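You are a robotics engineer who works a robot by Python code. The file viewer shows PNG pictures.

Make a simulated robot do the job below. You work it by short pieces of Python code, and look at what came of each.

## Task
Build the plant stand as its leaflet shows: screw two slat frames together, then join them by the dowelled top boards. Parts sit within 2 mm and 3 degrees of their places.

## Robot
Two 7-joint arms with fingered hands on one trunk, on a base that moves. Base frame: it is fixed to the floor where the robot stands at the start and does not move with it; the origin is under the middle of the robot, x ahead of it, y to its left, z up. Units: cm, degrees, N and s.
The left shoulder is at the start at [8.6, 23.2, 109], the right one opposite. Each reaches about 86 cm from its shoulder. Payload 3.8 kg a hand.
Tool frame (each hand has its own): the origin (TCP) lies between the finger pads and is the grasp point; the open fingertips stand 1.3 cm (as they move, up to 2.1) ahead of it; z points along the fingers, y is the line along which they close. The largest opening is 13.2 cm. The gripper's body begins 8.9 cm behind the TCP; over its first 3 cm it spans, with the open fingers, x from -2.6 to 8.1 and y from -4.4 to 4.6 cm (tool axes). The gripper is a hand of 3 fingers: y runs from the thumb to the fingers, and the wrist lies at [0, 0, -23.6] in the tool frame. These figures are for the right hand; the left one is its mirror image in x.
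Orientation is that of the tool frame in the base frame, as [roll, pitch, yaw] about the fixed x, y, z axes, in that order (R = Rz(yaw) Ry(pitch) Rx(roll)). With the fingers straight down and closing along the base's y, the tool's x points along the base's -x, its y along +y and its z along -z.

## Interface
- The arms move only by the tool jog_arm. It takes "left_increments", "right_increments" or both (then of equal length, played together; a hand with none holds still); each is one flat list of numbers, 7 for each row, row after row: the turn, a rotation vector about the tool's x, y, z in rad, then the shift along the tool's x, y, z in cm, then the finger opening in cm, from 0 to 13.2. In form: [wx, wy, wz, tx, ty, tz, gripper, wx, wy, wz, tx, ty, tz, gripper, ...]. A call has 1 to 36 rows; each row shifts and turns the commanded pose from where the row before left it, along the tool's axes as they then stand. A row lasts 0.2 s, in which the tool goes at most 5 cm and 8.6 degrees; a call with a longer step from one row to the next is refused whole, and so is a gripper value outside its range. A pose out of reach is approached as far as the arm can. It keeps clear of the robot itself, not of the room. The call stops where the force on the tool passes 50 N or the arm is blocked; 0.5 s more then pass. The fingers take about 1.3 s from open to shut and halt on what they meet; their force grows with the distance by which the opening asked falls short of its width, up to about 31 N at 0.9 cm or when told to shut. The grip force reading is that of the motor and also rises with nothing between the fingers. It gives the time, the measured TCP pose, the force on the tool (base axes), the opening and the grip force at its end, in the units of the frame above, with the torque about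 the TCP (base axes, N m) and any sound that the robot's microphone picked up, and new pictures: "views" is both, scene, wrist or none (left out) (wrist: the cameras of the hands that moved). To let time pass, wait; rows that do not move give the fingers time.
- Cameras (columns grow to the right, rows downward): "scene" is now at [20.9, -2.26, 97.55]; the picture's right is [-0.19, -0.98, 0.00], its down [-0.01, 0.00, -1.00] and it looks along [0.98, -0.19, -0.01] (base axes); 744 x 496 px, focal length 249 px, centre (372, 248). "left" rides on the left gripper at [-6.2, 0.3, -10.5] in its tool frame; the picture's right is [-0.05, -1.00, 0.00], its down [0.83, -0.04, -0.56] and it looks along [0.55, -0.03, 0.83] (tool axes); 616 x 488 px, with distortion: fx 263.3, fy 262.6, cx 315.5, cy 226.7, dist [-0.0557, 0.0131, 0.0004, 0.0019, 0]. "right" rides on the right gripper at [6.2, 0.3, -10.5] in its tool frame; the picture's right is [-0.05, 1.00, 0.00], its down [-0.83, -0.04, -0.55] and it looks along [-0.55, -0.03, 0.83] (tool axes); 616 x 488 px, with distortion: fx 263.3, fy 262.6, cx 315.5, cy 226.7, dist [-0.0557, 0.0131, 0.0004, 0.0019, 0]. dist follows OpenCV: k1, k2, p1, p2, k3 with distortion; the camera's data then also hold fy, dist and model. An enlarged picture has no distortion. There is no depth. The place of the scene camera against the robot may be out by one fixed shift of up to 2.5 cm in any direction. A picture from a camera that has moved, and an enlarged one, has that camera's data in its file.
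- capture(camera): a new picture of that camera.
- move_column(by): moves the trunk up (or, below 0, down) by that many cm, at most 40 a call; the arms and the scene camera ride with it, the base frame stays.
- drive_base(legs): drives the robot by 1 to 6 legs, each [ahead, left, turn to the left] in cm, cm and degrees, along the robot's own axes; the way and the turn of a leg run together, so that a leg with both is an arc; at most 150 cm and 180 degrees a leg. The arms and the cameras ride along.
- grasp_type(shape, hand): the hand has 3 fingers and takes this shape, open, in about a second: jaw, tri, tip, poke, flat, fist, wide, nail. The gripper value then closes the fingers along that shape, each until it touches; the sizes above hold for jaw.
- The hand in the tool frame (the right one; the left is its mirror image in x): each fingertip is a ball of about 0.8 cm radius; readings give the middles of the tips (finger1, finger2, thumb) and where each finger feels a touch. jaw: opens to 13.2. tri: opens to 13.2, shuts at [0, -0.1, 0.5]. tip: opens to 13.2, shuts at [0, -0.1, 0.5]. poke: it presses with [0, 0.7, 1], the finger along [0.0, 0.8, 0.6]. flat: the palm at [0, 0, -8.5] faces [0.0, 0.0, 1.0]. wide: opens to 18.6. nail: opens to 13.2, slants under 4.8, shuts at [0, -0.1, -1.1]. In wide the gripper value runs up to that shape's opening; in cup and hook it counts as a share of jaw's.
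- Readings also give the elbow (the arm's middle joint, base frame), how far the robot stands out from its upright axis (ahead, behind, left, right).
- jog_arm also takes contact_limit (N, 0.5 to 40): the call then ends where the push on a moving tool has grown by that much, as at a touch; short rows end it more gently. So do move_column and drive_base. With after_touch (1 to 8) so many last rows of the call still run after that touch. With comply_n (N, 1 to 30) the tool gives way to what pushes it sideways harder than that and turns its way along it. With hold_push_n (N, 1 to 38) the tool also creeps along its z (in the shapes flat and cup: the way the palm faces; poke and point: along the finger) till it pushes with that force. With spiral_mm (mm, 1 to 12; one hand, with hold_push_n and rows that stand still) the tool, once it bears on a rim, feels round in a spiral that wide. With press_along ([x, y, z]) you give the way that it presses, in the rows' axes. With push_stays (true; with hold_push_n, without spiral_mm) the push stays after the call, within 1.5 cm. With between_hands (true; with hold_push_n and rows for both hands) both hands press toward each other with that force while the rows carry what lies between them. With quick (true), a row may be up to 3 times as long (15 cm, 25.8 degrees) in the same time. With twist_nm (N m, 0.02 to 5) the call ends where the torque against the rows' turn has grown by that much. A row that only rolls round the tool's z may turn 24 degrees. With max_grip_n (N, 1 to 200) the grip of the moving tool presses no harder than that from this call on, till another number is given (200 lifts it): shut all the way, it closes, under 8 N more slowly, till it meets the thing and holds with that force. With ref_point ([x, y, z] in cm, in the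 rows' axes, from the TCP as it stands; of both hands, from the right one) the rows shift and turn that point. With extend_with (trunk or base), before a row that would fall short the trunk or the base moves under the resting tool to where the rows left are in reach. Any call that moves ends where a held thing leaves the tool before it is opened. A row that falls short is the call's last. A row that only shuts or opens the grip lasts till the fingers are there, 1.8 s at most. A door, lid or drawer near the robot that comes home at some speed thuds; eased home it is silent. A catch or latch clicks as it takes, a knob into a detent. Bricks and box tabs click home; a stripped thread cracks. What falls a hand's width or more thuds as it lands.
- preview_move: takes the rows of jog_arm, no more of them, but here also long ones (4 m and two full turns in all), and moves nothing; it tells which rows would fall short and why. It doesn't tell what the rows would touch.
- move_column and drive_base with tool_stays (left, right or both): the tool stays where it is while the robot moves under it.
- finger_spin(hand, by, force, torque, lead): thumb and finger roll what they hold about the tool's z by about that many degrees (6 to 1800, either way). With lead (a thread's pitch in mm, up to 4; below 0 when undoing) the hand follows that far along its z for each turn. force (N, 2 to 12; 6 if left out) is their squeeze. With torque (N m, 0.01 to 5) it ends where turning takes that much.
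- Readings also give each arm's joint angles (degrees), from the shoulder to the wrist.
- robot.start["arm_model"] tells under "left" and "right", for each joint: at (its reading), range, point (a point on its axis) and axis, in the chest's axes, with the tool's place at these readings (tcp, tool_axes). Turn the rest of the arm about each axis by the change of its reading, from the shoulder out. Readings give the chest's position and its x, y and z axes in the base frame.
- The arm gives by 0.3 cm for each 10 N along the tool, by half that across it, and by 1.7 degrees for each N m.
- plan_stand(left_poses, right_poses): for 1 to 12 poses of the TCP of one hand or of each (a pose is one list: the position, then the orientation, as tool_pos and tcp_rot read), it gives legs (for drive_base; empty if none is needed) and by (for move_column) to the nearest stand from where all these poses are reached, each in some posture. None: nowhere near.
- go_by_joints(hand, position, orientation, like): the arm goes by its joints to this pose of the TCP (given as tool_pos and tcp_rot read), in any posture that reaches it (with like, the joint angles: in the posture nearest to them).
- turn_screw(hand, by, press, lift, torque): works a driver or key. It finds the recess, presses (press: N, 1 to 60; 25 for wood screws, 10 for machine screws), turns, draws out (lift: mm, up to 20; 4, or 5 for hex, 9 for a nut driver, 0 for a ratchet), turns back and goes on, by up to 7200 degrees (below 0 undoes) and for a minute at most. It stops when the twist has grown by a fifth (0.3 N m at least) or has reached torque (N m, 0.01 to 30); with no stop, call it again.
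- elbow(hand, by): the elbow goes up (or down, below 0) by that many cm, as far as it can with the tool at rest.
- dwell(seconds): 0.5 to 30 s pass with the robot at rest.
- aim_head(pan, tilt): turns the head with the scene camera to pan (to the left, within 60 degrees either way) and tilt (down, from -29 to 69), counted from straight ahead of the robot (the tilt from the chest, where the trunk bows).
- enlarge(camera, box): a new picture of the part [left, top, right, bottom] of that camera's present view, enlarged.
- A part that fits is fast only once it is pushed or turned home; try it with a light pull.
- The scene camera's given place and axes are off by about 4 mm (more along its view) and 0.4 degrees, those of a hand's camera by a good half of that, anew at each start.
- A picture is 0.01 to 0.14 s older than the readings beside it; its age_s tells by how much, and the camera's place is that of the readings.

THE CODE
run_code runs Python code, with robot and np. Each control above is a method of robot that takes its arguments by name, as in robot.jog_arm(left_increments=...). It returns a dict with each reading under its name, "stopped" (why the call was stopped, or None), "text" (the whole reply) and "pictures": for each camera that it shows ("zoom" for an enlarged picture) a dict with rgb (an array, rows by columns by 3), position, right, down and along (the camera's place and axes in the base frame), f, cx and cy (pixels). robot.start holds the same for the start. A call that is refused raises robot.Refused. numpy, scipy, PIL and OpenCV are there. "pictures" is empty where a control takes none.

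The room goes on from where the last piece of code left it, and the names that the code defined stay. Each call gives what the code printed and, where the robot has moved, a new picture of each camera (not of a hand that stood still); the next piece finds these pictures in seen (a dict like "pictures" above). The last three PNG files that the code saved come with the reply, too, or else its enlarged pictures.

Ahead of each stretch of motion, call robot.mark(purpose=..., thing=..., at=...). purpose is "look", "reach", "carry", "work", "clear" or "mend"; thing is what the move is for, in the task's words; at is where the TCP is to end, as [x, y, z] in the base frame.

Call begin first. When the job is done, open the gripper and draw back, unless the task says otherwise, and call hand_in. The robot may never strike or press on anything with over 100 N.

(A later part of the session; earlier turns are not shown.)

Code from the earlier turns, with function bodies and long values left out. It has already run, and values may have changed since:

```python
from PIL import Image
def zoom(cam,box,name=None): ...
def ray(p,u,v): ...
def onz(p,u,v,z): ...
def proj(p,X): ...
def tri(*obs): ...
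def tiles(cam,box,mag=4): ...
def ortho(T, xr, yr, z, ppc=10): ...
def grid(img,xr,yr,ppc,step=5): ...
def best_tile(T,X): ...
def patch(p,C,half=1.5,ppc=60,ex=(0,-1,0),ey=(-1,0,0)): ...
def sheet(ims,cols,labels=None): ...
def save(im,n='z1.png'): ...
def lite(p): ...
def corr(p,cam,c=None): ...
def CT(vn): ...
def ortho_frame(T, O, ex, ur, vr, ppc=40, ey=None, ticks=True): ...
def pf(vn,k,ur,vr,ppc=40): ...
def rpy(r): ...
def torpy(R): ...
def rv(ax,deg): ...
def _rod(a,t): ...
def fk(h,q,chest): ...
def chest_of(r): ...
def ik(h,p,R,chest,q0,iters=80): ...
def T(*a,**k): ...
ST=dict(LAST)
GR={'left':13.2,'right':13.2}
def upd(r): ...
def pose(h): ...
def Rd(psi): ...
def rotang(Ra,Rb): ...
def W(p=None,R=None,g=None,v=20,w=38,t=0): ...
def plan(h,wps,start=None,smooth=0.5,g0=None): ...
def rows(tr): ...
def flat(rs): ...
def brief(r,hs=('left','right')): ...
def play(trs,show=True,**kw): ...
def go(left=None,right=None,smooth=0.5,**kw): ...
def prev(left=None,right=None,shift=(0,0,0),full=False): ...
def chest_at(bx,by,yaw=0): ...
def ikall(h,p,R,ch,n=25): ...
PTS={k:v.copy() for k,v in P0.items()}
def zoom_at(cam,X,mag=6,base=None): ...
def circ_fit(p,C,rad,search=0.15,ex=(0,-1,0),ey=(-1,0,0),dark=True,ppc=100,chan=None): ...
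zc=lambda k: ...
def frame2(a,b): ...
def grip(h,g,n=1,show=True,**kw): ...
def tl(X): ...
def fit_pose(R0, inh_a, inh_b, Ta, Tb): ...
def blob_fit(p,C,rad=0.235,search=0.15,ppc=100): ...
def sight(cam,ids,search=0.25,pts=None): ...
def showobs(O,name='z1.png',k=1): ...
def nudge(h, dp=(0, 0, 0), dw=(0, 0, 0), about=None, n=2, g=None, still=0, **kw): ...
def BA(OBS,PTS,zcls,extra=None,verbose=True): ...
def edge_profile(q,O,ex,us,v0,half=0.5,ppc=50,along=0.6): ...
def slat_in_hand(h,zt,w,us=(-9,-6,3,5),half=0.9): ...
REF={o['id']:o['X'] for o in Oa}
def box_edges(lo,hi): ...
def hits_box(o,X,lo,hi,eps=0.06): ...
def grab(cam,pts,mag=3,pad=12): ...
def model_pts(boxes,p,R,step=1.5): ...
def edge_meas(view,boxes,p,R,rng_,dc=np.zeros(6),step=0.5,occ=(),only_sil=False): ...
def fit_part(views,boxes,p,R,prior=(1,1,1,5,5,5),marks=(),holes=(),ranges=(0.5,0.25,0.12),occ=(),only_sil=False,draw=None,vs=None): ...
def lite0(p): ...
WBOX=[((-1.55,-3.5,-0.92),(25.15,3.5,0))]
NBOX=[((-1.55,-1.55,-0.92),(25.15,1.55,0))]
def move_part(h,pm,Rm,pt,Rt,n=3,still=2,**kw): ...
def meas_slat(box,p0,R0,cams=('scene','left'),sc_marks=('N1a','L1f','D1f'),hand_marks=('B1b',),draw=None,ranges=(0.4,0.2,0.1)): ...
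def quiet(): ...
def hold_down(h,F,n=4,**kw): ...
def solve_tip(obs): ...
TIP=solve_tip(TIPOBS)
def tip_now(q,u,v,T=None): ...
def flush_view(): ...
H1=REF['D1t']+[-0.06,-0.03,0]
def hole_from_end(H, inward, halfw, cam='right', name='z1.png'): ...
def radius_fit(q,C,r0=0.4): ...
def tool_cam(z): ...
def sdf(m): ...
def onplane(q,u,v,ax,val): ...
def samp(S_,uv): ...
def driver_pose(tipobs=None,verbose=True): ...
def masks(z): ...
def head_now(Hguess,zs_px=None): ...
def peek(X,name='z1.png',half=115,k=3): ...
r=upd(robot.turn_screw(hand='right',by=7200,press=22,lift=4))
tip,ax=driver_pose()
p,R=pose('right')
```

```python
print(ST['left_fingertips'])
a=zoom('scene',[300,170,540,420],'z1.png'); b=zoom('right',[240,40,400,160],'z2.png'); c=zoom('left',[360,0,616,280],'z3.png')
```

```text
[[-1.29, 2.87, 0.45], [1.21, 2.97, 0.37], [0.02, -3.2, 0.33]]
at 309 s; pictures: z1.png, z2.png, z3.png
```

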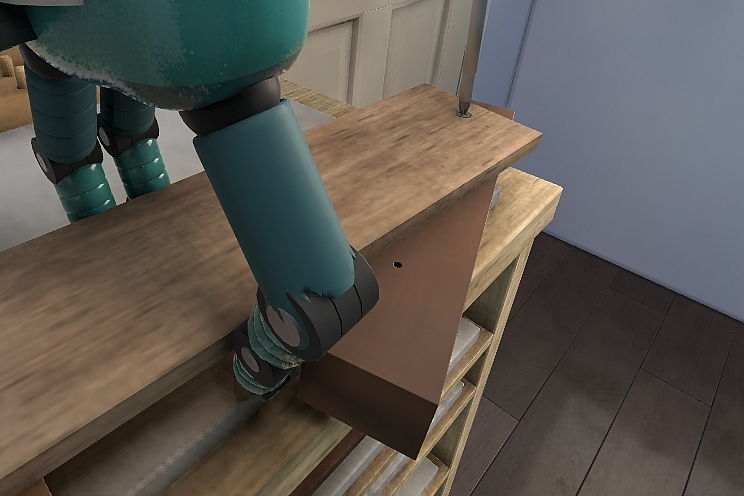

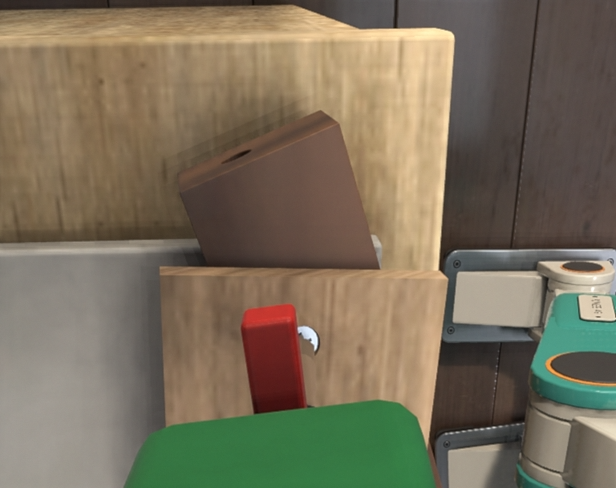

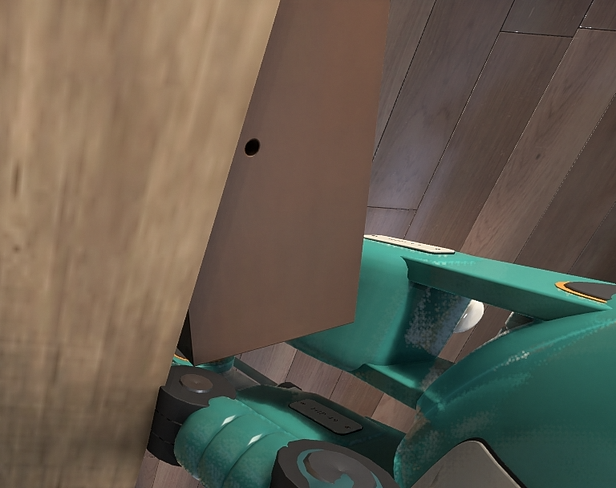

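```python
DBOX=[((-4.0,-1.55,-3.0),(15.9,2.45,0))]   # origin top hole, x toward the foot
LBOX=[((-4.0,-1.15,-3.0),(15.9,1.55,0))]
print(onz(corr(robot.capture(camera='scene')['pictures']['scene'],'scene'),207,356,94.0))
p0=np.array([37.9,-36.8,94.05]); R0=rv([0,0,1],-92)@rv([1,0,0],4)
Vs=[grab('scene',model_pts(WBOX,p0,R0),2),grab('left',model_pts(WBOX,p0,R0),2)]
pS,RS_=fit_part(Vs,WBOX,p0,R0,prior=(1,1,1,8,5,5),ranges=(0.7,0.4,0.2,0.1),draw='z1.png'); piv=pS+RS_@[23.55,0,0]; print(pS,piv,torpy(RS_))
Rl0=RS_@rv([0,0,1],92+110); pl0=piv+RS_@[0,0,-0.92]
Vs=[grab('scene',model_pts(DBOX,pl0,Rl0),2),grab('left',model_pts(DBOX,pl0,Rl0),2),grab('right',model_pts(DBOX,pl0,Rl0),3)]
pD,RD=fit_part(Vs,DBOX,pl0,Rl0,prior=(.1,.1,.1,1,1,8),ranges=(0.9,0.4,0.2),draw='z2.png'); print(pD,torpy(RD),pD+RD@[15.9,0,0])
```

```text
[ 39.35 -36.93  94.  ]
fit n [106, 30] mad [0.016, 0.02] sd [0.03 0.02 0.04 0.09 0.18 0.09] view corr [[0.0, 0.01, 0.01, -0.0, 0.0, -0.0], [0.2, 0.47, -0.29, -0.22, -0.01, -0.01]]
[ 38.27 -36.87  94.84] [ 37.01 -60.37  94.08] [  4.19   1.86 -93.07]
fit n [73, 16, 37] mad [0.007, 0.003, 0.015] sd [0.02 0.03 0.03 0.14 0.35 0.07] view corr [[0.0, 0.0, -0.0, -0.0, 0.0, 0.0], [-0.09, 0.04, 0.09, -0.03, -0.04, -0.01], [-0.07, 0.03, -0.03, 0.02, -0.06, -0.02]]
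[ 37.07 -60.33  93.19] [ -4.09   1.55 106.59] [ 32.53 -45.1   92.76]
at 309 s; pictures: z1.png
```

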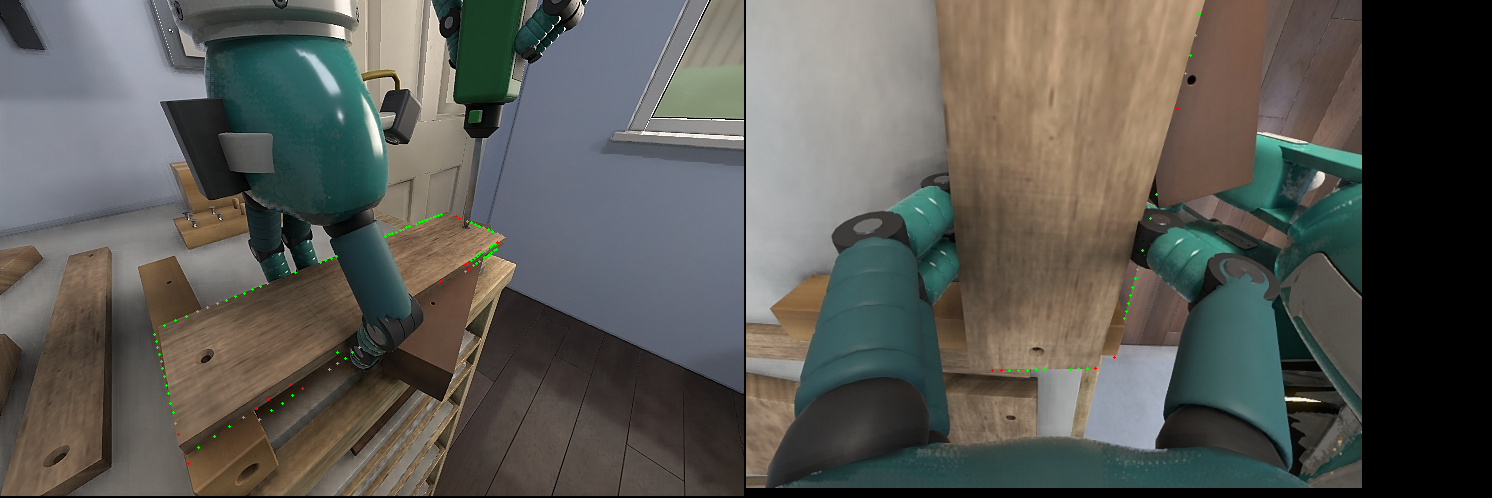

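```python
import inspect
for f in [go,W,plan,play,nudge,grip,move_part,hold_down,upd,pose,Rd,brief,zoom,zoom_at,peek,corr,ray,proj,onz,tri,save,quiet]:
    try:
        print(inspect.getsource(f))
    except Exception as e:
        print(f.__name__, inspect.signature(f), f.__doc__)
print(ST.keys() if hasattr(ST,'keys') else ST, GR)
r=robot.capture('scene'); 
from PIL import Image
Image.fromarray(r['pictures']['scene']['rgb']).save('s.png')
r=robot.capture('left'); Image.fromarray(r['pictures']['left']['rgb']).save('l.png')
r=robot.capture('right'); Image.fromarray(r['pictures']['right']['rgb']).save('r.png')
```

```text
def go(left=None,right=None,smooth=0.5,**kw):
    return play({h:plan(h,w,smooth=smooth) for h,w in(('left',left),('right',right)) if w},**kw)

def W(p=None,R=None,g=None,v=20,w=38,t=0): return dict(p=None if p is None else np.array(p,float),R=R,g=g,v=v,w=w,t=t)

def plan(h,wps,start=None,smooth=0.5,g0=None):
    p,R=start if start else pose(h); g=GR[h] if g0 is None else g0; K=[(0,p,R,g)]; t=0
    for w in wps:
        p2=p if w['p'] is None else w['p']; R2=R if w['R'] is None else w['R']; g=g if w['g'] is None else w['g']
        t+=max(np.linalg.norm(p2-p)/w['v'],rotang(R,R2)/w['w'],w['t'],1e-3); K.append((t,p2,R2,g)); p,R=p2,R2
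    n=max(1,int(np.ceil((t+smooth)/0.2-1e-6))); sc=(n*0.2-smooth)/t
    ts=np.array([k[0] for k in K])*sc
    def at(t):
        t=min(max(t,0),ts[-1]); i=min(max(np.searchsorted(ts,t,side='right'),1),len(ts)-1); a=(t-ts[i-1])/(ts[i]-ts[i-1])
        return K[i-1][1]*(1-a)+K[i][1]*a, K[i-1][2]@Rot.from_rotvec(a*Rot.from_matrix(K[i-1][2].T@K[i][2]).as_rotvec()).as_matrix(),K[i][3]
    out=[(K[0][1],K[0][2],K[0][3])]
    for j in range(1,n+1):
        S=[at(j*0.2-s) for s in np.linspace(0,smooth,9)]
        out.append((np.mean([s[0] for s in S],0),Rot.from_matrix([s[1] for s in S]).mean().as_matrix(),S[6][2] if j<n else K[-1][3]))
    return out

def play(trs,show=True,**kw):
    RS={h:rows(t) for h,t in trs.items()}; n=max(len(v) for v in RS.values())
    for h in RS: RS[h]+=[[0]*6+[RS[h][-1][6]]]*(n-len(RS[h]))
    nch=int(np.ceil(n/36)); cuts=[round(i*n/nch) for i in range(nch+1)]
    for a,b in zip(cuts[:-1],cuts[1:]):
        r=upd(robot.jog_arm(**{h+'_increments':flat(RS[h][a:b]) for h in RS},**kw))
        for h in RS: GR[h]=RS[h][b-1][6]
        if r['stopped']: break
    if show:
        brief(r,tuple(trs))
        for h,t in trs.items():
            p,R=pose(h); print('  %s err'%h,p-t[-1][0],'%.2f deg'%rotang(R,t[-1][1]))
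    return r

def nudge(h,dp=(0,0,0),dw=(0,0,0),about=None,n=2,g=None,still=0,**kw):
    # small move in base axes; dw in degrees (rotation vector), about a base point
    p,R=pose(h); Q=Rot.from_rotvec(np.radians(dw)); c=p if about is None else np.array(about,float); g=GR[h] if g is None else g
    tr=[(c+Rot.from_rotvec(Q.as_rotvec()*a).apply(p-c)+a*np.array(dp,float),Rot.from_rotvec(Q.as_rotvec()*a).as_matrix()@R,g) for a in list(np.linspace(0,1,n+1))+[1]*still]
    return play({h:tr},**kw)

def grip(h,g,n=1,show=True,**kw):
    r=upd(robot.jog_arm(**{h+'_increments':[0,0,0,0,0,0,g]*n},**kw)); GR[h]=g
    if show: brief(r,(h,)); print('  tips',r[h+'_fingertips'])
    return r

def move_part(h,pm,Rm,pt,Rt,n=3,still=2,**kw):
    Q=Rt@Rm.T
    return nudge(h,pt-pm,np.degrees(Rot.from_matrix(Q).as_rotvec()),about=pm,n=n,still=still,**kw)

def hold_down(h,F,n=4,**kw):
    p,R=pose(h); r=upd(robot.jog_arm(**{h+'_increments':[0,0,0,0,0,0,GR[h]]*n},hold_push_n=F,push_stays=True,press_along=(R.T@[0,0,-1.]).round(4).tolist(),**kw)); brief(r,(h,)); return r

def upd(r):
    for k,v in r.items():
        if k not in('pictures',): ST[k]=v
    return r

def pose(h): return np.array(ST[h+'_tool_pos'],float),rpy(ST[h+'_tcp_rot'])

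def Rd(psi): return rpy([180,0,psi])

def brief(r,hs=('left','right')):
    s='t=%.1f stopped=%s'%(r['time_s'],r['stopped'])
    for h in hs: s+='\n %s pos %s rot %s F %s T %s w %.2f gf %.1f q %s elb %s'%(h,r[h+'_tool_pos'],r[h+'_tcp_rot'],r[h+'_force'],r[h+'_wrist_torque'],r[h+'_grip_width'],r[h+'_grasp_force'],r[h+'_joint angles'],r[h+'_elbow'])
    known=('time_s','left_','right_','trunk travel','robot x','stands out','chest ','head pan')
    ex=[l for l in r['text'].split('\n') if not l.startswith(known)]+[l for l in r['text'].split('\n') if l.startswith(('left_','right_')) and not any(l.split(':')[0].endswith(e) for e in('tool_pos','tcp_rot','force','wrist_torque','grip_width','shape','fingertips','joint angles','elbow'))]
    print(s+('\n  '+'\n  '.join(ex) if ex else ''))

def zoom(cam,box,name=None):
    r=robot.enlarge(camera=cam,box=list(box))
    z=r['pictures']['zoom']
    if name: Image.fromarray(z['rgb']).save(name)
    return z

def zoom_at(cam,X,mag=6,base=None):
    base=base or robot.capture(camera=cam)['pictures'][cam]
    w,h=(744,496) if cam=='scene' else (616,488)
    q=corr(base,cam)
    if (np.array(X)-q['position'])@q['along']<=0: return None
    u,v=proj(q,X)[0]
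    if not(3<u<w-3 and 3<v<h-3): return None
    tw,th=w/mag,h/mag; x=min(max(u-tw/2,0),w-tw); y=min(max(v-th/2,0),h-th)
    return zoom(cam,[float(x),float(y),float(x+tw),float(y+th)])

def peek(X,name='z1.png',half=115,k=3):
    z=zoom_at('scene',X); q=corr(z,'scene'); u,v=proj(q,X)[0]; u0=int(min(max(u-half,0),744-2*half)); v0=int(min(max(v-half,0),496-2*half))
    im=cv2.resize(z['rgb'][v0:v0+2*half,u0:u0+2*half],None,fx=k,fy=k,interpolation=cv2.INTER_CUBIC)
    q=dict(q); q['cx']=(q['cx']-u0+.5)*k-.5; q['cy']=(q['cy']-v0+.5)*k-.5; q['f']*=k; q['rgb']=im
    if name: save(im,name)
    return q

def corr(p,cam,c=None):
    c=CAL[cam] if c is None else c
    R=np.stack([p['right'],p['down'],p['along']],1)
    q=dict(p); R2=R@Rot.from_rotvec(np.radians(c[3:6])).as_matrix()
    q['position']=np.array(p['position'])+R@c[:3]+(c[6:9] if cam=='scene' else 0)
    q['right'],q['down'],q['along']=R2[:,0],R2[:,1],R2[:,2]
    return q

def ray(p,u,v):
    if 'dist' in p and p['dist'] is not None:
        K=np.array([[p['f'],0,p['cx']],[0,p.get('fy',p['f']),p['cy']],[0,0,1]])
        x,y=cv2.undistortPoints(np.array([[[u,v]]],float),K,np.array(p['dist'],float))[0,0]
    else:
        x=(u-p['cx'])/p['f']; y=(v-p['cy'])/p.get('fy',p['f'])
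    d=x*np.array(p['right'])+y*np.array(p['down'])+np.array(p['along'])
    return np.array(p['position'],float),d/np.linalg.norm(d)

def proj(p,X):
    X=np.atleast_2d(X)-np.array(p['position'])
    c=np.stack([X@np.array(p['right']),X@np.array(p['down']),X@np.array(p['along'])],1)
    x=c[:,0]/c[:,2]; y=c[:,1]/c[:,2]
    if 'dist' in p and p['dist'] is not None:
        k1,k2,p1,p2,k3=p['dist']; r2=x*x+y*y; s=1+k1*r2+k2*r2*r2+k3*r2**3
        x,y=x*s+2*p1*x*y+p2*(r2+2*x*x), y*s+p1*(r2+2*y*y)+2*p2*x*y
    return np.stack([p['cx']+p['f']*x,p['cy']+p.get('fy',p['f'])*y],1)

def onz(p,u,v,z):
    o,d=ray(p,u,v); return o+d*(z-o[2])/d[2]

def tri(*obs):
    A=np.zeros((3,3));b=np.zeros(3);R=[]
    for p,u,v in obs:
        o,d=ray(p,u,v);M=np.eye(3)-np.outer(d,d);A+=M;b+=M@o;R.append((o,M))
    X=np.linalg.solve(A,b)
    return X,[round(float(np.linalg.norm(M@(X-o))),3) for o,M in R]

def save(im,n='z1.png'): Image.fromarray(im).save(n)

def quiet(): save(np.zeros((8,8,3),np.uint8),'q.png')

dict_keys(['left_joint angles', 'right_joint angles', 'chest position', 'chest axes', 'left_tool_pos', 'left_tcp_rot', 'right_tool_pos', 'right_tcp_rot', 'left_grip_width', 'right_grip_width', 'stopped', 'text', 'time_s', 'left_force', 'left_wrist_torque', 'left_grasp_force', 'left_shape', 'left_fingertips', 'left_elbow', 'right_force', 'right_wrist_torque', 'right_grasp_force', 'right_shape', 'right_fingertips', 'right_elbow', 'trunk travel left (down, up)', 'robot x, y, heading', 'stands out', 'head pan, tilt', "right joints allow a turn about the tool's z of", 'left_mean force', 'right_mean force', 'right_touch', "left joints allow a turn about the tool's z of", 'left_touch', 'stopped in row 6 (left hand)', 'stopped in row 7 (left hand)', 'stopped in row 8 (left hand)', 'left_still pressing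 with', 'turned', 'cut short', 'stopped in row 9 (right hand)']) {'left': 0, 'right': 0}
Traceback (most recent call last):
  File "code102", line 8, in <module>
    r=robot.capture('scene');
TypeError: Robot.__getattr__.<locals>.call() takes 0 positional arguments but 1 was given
at 309 s; pictures: none, as the robot has not moved
```

```python
from PIL import Image
for c,n in(('scene','s.png'),('left','l.png'),('right','r.png')):
    r=robot.capture(camera=c); Image.fromarray(r['pictures'][c]['rgb']).save(n)
print(ST['text'])
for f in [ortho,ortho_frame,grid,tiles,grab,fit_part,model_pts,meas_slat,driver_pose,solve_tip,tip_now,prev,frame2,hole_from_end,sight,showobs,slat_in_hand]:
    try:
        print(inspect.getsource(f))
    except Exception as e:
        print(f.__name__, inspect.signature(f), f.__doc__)
```

```text
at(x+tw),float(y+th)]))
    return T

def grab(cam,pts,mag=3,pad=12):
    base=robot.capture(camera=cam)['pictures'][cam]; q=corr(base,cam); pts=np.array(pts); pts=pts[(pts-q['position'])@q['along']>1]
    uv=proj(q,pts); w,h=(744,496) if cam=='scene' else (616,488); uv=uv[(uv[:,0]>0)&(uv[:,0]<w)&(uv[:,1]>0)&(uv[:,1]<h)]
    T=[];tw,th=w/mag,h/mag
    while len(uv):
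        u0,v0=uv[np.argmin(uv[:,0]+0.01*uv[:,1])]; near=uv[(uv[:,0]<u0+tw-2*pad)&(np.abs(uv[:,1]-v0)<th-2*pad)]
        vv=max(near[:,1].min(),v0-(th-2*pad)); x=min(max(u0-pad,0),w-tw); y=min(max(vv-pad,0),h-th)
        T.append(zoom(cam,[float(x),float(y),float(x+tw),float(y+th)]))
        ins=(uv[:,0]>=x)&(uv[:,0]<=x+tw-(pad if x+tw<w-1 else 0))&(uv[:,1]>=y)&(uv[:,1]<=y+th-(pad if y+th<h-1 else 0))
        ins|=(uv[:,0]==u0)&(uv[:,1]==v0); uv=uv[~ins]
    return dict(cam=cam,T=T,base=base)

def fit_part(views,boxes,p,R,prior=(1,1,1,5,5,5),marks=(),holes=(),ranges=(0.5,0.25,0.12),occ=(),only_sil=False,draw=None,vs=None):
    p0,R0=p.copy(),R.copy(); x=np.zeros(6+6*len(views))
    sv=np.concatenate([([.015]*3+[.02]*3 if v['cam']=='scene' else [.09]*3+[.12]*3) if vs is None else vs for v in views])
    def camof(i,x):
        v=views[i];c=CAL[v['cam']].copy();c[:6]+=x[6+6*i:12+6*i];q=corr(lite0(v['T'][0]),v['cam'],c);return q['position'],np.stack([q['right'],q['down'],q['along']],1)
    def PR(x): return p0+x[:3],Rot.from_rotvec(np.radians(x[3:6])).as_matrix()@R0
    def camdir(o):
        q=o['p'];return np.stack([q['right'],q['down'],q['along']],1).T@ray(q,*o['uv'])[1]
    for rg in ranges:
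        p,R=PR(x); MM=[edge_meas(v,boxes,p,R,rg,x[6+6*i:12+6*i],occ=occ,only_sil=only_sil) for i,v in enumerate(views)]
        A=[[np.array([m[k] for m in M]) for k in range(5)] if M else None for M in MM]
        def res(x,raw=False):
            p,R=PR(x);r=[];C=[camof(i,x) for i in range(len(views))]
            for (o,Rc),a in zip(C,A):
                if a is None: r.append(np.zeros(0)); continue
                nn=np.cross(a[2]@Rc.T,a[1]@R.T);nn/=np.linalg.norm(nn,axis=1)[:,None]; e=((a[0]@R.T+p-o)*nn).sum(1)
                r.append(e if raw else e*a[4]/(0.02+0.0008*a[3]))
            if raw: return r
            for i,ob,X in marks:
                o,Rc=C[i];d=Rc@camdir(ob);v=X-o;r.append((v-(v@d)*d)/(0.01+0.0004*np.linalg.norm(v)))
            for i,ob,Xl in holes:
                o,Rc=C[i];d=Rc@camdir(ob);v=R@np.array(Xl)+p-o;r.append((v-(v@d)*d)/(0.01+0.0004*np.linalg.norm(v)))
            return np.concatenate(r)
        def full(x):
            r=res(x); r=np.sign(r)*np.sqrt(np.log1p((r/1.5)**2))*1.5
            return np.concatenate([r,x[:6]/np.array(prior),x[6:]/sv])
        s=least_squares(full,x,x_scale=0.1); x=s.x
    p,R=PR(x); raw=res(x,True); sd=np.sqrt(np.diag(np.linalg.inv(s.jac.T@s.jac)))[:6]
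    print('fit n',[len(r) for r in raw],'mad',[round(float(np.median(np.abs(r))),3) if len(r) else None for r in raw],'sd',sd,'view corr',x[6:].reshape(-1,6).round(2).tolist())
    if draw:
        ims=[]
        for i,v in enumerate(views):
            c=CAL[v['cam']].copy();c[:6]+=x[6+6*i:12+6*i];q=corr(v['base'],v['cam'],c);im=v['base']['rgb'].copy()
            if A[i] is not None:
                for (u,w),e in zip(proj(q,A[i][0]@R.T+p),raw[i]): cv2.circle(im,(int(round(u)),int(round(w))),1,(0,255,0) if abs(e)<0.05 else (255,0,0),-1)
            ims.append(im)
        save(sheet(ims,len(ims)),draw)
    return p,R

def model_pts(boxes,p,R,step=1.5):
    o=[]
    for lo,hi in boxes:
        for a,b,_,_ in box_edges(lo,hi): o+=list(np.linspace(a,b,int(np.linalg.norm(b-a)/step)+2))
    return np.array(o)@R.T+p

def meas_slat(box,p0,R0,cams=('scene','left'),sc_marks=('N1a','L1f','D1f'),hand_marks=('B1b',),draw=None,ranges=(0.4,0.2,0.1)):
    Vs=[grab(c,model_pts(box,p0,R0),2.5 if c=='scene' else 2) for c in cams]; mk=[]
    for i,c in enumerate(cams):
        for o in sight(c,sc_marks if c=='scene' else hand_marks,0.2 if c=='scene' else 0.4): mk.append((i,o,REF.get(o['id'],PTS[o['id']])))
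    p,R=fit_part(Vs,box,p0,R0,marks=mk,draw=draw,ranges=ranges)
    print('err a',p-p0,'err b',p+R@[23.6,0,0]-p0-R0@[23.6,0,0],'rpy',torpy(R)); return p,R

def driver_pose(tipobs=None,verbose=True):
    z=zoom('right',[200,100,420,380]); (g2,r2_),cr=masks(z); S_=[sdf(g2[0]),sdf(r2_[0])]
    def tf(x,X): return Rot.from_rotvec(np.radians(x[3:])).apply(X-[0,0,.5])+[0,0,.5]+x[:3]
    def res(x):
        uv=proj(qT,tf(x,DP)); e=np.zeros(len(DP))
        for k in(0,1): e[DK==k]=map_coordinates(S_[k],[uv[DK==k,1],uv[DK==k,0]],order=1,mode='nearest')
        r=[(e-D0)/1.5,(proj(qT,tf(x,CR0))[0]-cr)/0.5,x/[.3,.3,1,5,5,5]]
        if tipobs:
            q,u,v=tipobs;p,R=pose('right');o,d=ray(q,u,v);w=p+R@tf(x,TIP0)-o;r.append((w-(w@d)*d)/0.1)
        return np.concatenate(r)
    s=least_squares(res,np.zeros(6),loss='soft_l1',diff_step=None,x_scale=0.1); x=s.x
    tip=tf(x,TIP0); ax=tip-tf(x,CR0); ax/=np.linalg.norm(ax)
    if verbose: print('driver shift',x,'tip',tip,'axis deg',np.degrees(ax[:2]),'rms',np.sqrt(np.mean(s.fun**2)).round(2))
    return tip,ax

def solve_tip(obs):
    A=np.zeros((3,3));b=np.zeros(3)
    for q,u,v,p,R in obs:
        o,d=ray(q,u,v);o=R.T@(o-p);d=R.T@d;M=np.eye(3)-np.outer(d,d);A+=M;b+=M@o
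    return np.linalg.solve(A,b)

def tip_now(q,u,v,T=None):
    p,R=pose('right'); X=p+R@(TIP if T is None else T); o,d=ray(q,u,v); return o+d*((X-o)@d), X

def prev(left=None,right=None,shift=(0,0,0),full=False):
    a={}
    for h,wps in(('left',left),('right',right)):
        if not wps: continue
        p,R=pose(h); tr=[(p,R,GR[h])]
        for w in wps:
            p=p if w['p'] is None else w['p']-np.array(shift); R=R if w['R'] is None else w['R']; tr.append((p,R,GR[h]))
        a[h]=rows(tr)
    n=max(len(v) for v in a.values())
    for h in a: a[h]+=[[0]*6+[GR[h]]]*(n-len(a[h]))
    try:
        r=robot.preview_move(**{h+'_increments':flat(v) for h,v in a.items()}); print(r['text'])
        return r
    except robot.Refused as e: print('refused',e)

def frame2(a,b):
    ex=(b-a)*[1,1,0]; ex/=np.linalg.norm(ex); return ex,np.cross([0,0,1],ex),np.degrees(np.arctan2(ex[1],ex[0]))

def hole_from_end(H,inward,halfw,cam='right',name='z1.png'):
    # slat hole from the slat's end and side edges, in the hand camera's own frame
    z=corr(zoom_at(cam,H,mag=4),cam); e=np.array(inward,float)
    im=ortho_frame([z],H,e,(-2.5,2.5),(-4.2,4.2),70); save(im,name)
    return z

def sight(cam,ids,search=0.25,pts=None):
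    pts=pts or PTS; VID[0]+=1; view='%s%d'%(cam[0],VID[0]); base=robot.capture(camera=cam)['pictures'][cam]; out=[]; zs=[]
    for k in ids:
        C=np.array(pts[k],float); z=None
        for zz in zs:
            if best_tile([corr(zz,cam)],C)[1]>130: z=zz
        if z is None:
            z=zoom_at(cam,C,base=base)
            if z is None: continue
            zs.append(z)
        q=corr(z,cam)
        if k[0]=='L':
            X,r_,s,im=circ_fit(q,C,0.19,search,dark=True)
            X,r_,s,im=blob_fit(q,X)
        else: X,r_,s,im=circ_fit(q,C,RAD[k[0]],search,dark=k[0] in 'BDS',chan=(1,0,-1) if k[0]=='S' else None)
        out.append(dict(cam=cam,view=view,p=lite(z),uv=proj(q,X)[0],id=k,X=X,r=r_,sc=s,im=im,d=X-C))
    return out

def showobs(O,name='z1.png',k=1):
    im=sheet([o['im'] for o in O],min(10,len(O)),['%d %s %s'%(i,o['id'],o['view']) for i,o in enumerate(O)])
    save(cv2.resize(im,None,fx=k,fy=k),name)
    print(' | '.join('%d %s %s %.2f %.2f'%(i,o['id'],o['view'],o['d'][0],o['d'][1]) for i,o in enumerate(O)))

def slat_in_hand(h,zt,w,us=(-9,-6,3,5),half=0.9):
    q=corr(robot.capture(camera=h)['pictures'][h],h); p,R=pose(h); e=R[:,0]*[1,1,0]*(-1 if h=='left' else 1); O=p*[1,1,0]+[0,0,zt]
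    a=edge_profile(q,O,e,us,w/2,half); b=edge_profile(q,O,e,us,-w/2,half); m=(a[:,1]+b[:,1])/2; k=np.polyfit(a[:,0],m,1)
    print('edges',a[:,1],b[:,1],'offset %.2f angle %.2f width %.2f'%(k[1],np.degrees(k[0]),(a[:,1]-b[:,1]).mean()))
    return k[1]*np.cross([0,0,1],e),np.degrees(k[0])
at 309 s; pictures: s.png, l.png, r.png
```

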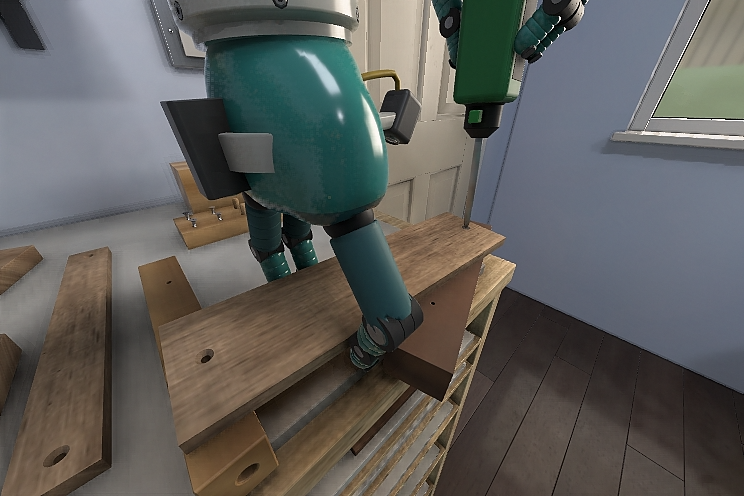

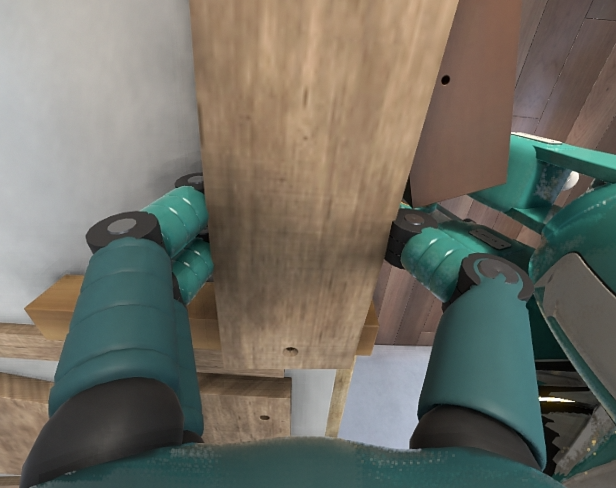

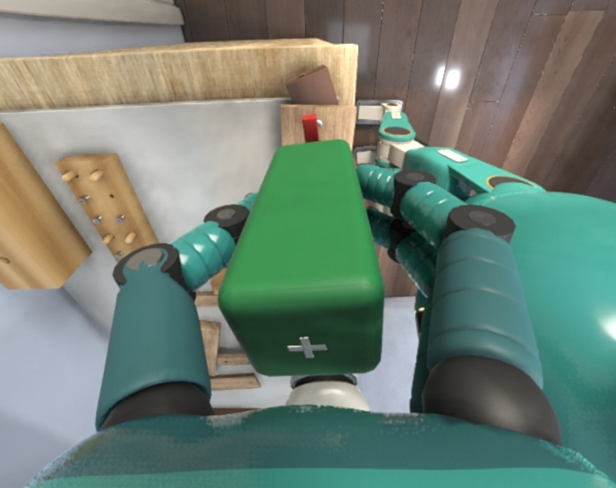

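```python
print(ST['text'])
p,R=pose('right'); tip,ax=driver_pose(); print('tip world',p+R@tip,'axis',R@ax, 'TIP',TIP)
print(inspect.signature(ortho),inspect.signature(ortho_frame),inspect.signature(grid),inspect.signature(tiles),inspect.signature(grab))
print(WBOX,NBOX,DBOX,LBOX)
print({k:np.round(v,2).tolist() for k,v in PTS.items()})
print({k:np.round(v,2).tolist() for k,v in REF.items()})
q=peek([37.05,-60.35,94.0],half=200,k=2)
```

```text
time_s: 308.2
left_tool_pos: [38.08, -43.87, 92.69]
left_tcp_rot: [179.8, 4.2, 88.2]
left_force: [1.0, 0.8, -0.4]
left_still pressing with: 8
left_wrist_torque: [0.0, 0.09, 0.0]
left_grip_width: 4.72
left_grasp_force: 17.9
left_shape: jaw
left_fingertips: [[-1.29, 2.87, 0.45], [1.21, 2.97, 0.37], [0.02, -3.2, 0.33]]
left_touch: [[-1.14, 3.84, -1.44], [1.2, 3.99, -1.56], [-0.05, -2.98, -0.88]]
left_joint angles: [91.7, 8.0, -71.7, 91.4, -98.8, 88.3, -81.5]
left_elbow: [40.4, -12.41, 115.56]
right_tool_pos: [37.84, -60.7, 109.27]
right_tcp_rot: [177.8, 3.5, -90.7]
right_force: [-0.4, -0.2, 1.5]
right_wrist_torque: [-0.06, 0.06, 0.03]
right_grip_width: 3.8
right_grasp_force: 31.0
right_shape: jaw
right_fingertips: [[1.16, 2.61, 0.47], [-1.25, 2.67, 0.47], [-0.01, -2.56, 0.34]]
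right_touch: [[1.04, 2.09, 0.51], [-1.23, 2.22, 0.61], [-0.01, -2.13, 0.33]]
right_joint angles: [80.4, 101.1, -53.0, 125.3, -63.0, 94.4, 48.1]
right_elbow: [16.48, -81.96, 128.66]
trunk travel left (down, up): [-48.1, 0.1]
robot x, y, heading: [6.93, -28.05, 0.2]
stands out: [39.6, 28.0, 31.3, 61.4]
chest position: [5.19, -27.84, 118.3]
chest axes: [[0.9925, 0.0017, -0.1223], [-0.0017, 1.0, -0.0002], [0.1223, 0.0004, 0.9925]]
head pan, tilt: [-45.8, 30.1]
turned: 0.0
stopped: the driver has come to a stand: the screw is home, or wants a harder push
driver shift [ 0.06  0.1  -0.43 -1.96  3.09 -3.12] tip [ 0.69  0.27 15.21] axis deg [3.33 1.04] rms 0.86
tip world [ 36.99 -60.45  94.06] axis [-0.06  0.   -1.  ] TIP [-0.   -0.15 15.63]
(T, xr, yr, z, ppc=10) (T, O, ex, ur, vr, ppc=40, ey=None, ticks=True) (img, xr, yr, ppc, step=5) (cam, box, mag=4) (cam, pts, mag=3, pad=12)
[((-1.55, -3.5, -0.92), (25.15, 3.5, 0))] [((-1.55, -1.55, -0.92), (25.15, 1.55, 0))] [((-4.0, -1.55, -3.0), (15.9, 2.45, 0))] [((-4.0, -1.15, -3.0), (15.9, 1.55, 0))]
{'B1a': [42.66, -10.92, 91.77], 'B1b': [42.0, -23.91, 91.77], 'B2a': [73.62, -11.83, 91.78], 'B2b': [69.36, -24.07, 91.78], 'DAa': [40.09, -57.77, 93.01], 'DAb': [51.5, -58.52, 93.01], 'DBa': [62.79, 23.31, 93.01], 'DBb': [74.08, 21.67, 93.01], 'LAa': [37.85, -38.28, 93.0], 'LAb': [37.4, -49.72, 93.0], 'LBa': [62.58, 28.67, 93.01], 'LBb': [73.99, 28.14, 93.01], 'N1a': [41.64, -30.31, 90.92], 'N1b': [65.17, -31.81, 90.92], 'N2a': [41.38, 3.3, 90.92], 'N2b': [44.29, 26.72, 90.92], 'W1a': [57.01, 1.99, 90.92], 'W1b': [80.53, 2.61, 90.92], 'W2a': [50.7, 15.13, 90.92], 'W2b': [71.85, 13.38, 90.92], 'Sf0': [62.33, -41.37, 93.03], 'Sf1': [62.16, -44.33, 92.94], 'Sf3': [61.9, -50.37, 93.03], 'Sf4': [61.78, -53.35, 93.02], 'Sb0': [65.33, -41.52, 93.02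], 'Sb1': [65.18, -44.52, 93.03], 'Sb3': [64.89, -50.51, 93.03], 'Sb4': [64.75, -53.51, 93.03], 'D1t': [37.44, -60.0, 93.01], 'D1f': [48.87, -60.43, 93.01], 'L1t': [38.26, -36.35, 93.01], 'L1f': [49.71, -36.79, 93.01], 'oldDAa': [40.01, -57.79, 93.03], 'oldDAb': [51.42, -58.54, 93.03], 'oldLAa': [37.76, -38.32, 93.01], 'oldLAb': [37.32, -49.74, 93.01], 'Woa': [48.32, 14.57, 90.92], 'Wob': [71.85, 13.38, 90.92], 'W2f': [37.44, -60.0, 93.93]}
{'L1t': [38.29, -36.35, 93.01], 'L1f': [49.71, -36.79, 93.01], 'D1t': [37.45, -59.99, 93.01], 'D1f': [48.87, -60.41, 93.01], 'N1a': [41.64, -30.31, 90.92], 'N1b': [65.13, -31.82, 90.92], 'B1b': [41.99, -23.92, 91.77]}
at 309 s; pictures: z1.png
```

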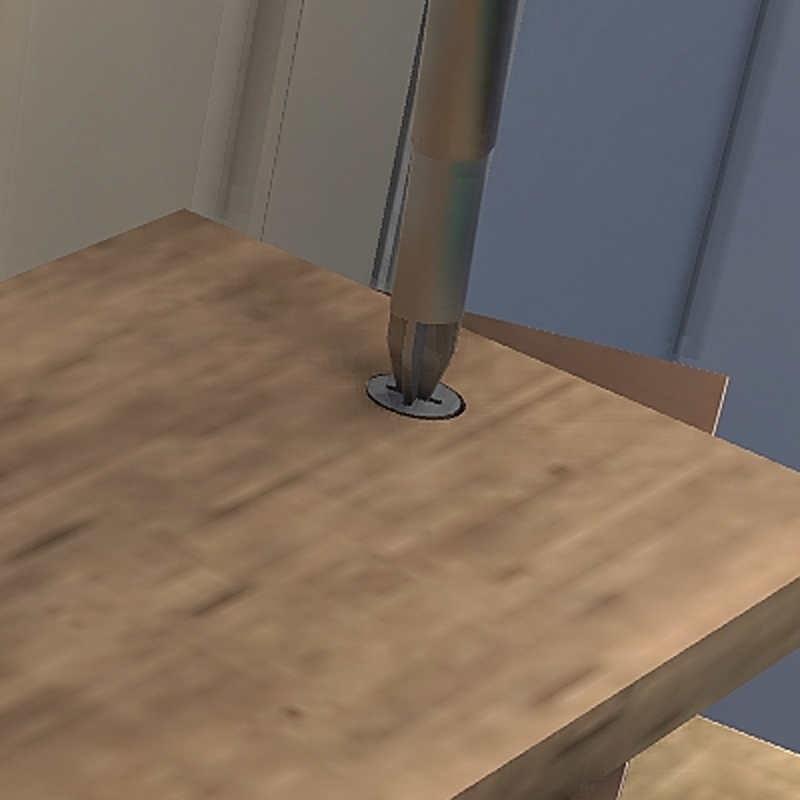

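```python
robot.mark(purpose='mend',thing='wide slat',at=[38.08,-41.0,93.85])
r=hold_down('right',6,n=3)
p,R=pose('left'); RL=rpy([180,0,87.0])
r=go(left=[W(p+[0,0,-0.4],rpy([180,2,87.6]),0,v=2,w=8),W([38.05,-42.6,92.4],RL,5.8,v=3,w=8,t=0.6),W([38.08,-41.4,92.8],RL,8.4,v=3,t=0.8),W([38.08,-41.0,93.85],RL,8.4,v=3)],smooth=0.3)
print(ST['right_force'],ST['right_tool_pos'])
q=peek([37.05,-60.35,94.0],half=200,k=2)
```

```text
t=310.1 stopped=None
 right pos [37.83, -60.58, 109.03] rot [177.8, 3.6, -90.3] F [-0.4, -1.0, 4.3] T [-0.01, 0.04, 0.24] w 3.80 gf 31.5 q [80.1, 101.0, -53.1, 125.4, -63.2, 94.1, 47.8] elb [16.76, -82.03, 128.7]
  right joints allow a turn about the tool's z of: [120.0, -220.0]
  left_still pressing with: 8
  left_touch: [[-1.06, 3.95, -1.39], [1.1, 3.99, -1.6], [-0.11, -3.03, -1.12]]
  right_still pressing with: 6
  right_touch: [[1.1, 2.07, 0.5], [-1.19, 2.32, 0.61], [-0.04, -2.17, 0.23]]
t=313.1 stopped=None
 left pos [37.96, -40.81, 94.02] rot [179.9, -0.1, 87.1] F [0.9, 0.2, -0.5] T [-0.05, 0.01, -0.05] w 8.52 gf 0.1 q [93.3, 10.9, -71.7, 94.6, -95.8, 92.3, -81.5] elb [40.72, -11.29, 116.9]
  left joints allow a turn about the tool's z of: [90.0, -260.0]
  left_touch: [-, [1.21, 4.34, 0.47], -]
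  right_still pressing with: 6
  right_touch: [[1.06, 2.05, 0.52], [-1.19, 2.32, 0.5], [0.1, -2.19, 0.25]]
  left err [-0.12  0.19  0.17] 0.17 deg
[1.0, -0.8, 2.0] [37.81, -60.6, 108.92]
at 313 s; pictures: scene, left, z1.png
```

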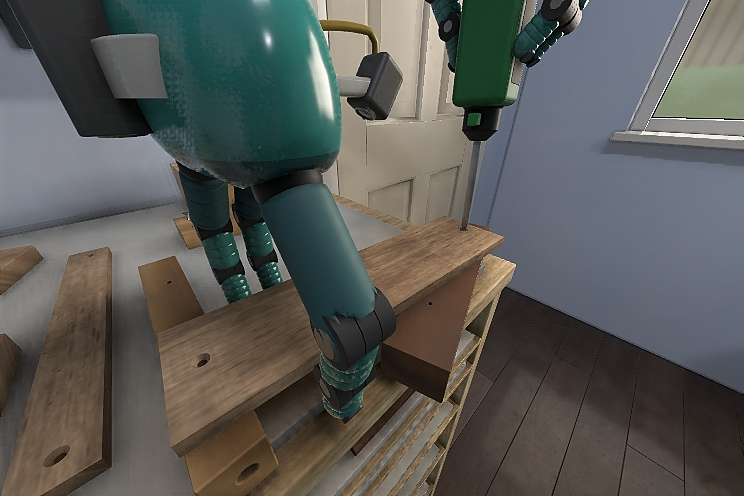

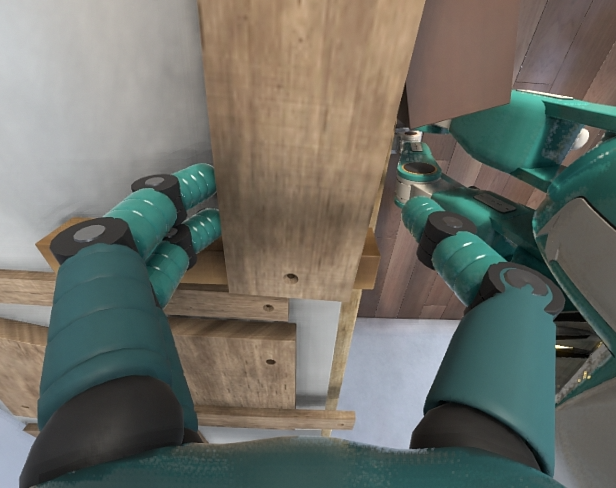

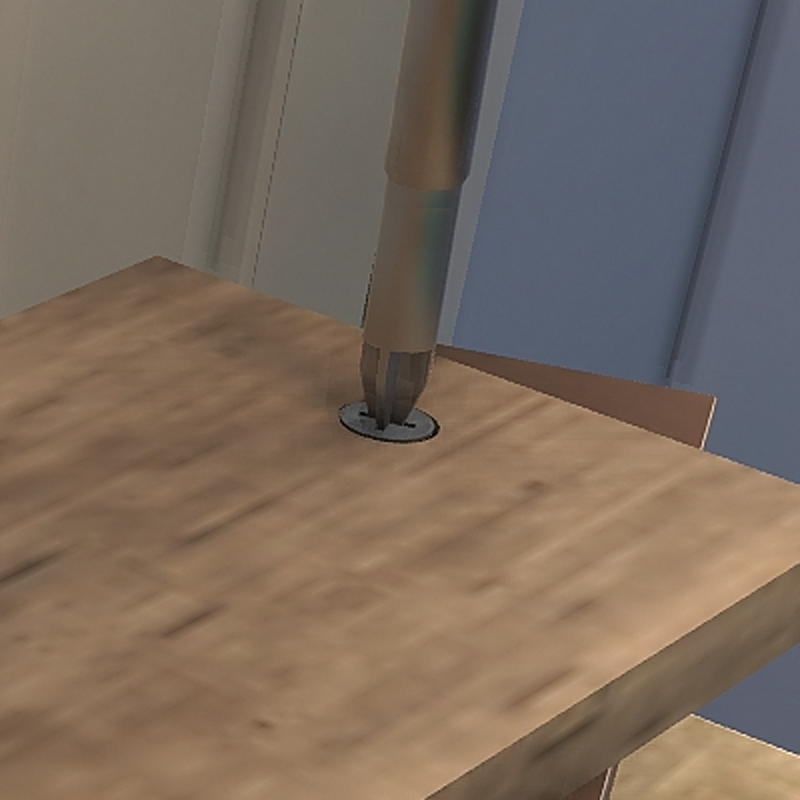

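```python
def Rz(a): return rpy([0,0,a])
q=peek([37.3,-60.35,93.93],name=None)
sc=robot.capture(camera='scene')['pictures']['scene']; qs=corr(sc,'scene')
print(onz(qs,203,360,93.93), onz(qs,464,229,93.93), onz(qs,430,303,93.01))
a=onz(qs,464,229,93.93); b=onz(qs,203,360,93.93); c=onz(qs,430,303,93.01)
print(frame2(a,b)[2],frame2(a,c)[2],np.linalg.norm(a-b))
pW,RW=meas_slat(WBOX,a,Rz(frame2(a,b)[2]),sc_marks=('N1a',),hand_marks=('N1a',),draw='z1.png')
print(pW,pW+RW@[23.55,0,0])
print(ST['right_wrist_torque'],ST['right_force'])
```

```text
[ 39.32 -36.71  93.93] [ 37.03 -60.16  93.93] [ 33.91 -49.2   93.01]
84.42837918504318 105.89692432678925 23.560489500586453
fit n [147, 59] mad [0.007, 0.004] sd [0.02 0.02 0.02 0.06 0.11 0.05] view corr [[0.01, 0.01, -0.01, -0.0, 0.0, -0.01], [-0.06, 0.12, 0.11, -0.13, 0.07, -0.07]]
err a [-0.01  0.06 -0.02] err b [0.02 0.06 0.03] rpy [ 0.23 -0.12 84.36]
[ 37.02 -60.1   93.91] [ 39.33 -36.66  93.96]
[0.01, 0.06, 0.2] [1.0, -0.8, 2.0]
at 313 s; pictures: z1.png
```

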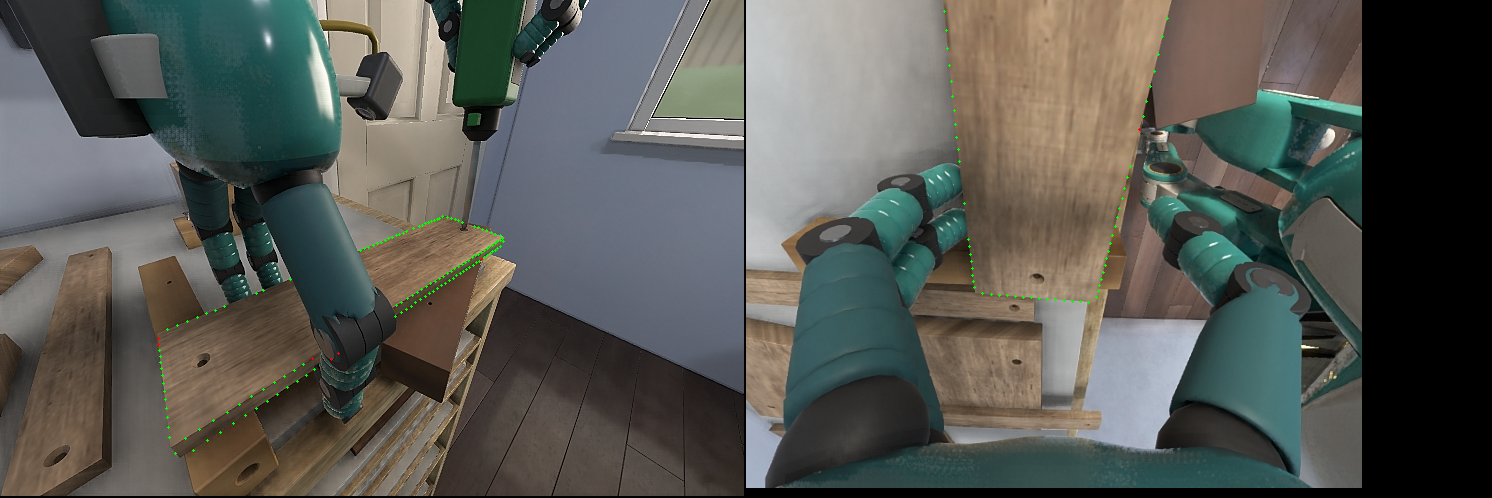

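```python
robot.mark(purpose='mend',thing='wide slat',at=[37.96,-40.8,93.9])
r=grip('left',0,max_grip_n=18)
print(r['right_force'],r['right_wrist_torque'])
def leg_state(a0=None,c0=None,draw=None):
    pass
sc=robot.capture(camera='scene')['pictures']['scene']; qs=corr(sc,'scene')
pW,RW=meas_slat(WBOX,pW,Rz(87.0),sc_marks=('N1a',),hand_marks=('N1a',),ranges=(0.6,0.3,0.1))
pD,RD=fit_part([grab('scene',model_pts(DBOX,pW*[1,1,0]+[0,0,93.0],Rz(106)),2.5)],DBOX,pW*[1,1,0]+[0,0,93.0],Rz(107),prior=(.02,.02,.05,1,1,5),occ=(),draw='z1.png',ranges=(0.8,0.3,0.12))
print(pW,torpy(RW),pD,torpy(RD))
```

```text
t=314.9 stopped=None
 left pos [37.96, -40.81, 94.0] rot [179.9, -0.1, 87.3] F [2.2, 0.0, 0.4] T [-0.01, 0.01, 0.06] w 6.44 gf 17.5 q [93.3, 10.9, -71.7, 94.6, -95.8, 92.3, -81.4] elb [41.08, -11.33, 116.86]
  left joints allow a turn about the tool's z of: [90.0, -260.0]
  left_touch: [[-1.13, 3.77, 0.59], [1.26, 3.83, 0.48], [0.04, -3.33, 0.38]]
  right_still pressing with: 6
  right_touch: [[1.12, 2.12, 0.48], [-1.18, 2.29, 0.59], [0.04, -2.15, 0.3]]
  tips [[-1.21, 4.2, 0.5], [1.22, 4.33, 0.39], [0.06, -3.91, 0.4]]
[0.1, 0.1, 2.2] [0.0, 0.07, 0.27]
fit n [152, 54] mad [0.007, 0.004] sd [0.02 0.02 0.02 0.06 0.12 0.05] view corr [[0.01, 0.01, -0.01, -0.01, 0.0, -0.01], [-0.07, 0.12, 0.12, -0.14, 0.06, -0.06]]
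err a [-0.07  0.01 -0.  ] err b [ 0.4  -0.02  0.06] rpy [ 0.23 -0.15 85.85]
fit n [74] mad [0.008] sd [0.01 0.02 0.02 0.14 0.38 0.06] view corr [[0.02, 0.01, -0.01, -0.0, 0.02, 0.0]]
[ 36.95 -60.09  93.91] [ 0.23 -0.15 85.85] [ 36.98 -60.09  93.01] [  0.11   0.16 107.42]
at 315 s; pictures: scene, left, z1.png
```

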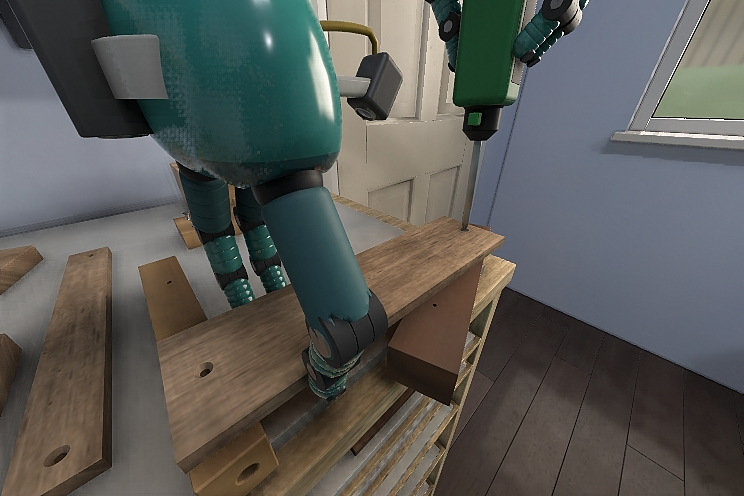

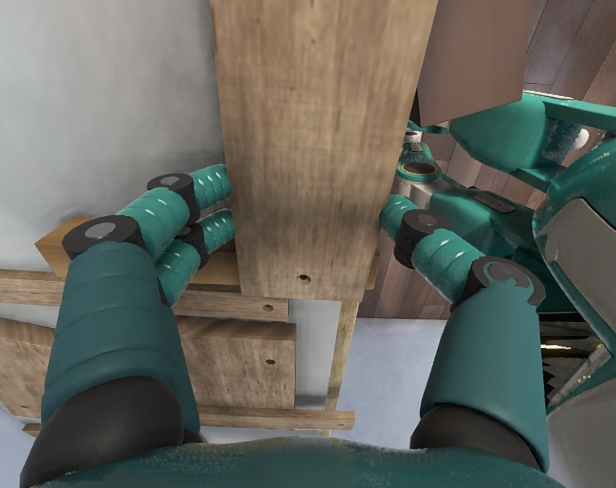

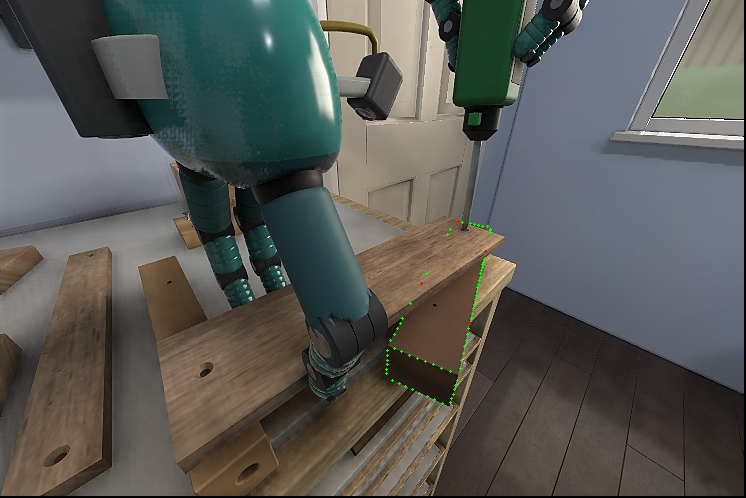

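```python
robot.mark(purpose='mend',thing='dark leg',at=[37.7,-60.6,109.0])
def roll_screw(deg,F=8,step=4,S=None,**kw):
    p,R=pose('right'); S=np.array([pW[0],pW[1],93.7]) if S is None else S; n=max(1,int(np.ceil(abs(deg)/step)))
    w=R.T@np.array([0,0,-np.radians(deg/n)])
    r=upd(robot.jog_arm(right_increments=([*w,0,0,0,0]*n),ref_point=(R.T@(S-p)).tolist(),hold_push_n=F,push_stays=True,press_along=(R.T@[0,0,-1.]).round(4).tolist(),**kw)); brief(r); return r
def leg_az(a0,draw=None,rg=(0.8,0.3,0.12),box=DBOX,P=None):
    P=pW*[1,1,0]+[0,0,93.0] if P is None else P
    p,R=fit_part([grab('scene',model_pts(box,P,Rz(a0)),2.5)],box,P,Rz(a0),prior=(.3,.3,.03,.3,.3,5),draw=draw,ranges=rg); print('leg',p,torpy(R)); return p,R
r=roll_screw(20,F=8,twist_nm=0.7)
```

```text
t=316.4 stopped=None
 left pos [37.95, -40.83, 94.02] rot [179.9, -0.1, 87.3] F [1.4, 0.2, 0.6] T [0.0, -0.01, 0.02] w 6.44 gf 18.1 q [93.3, 10.9, -71.7, 94.6, -95.8, 92.3, -81.5] elb [41.08, -11.33, 116.86]
 right pos [37.56, -60.73, 108.82] rot [177.8, 3.4, -110.3] F [0.2, -0.5, 2.3] T [-0.02, 0.06, 0.21] w 3.80 gf 31.0 q [79.6, 103.0, -53.1, 126.7, -63.3, 92.2, 67.0] elb [15.58, -82.2, 129.04]
  right joints allow a turn about the tool's z of: [100.0, -240.0]
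  left_touch: [[-1.16, 3.7, 0.51], [1.17, 3.74, 0.5], [-0.07, -3.33, 0.39]]
  right_still pressing with: 8
  right_touch: [[1.16, 2.12, 0.43], [-1.2, 2.3, 0.63], [-0.02, -2.06, 0.32]]
at 317 s; pictures: scene, right
```

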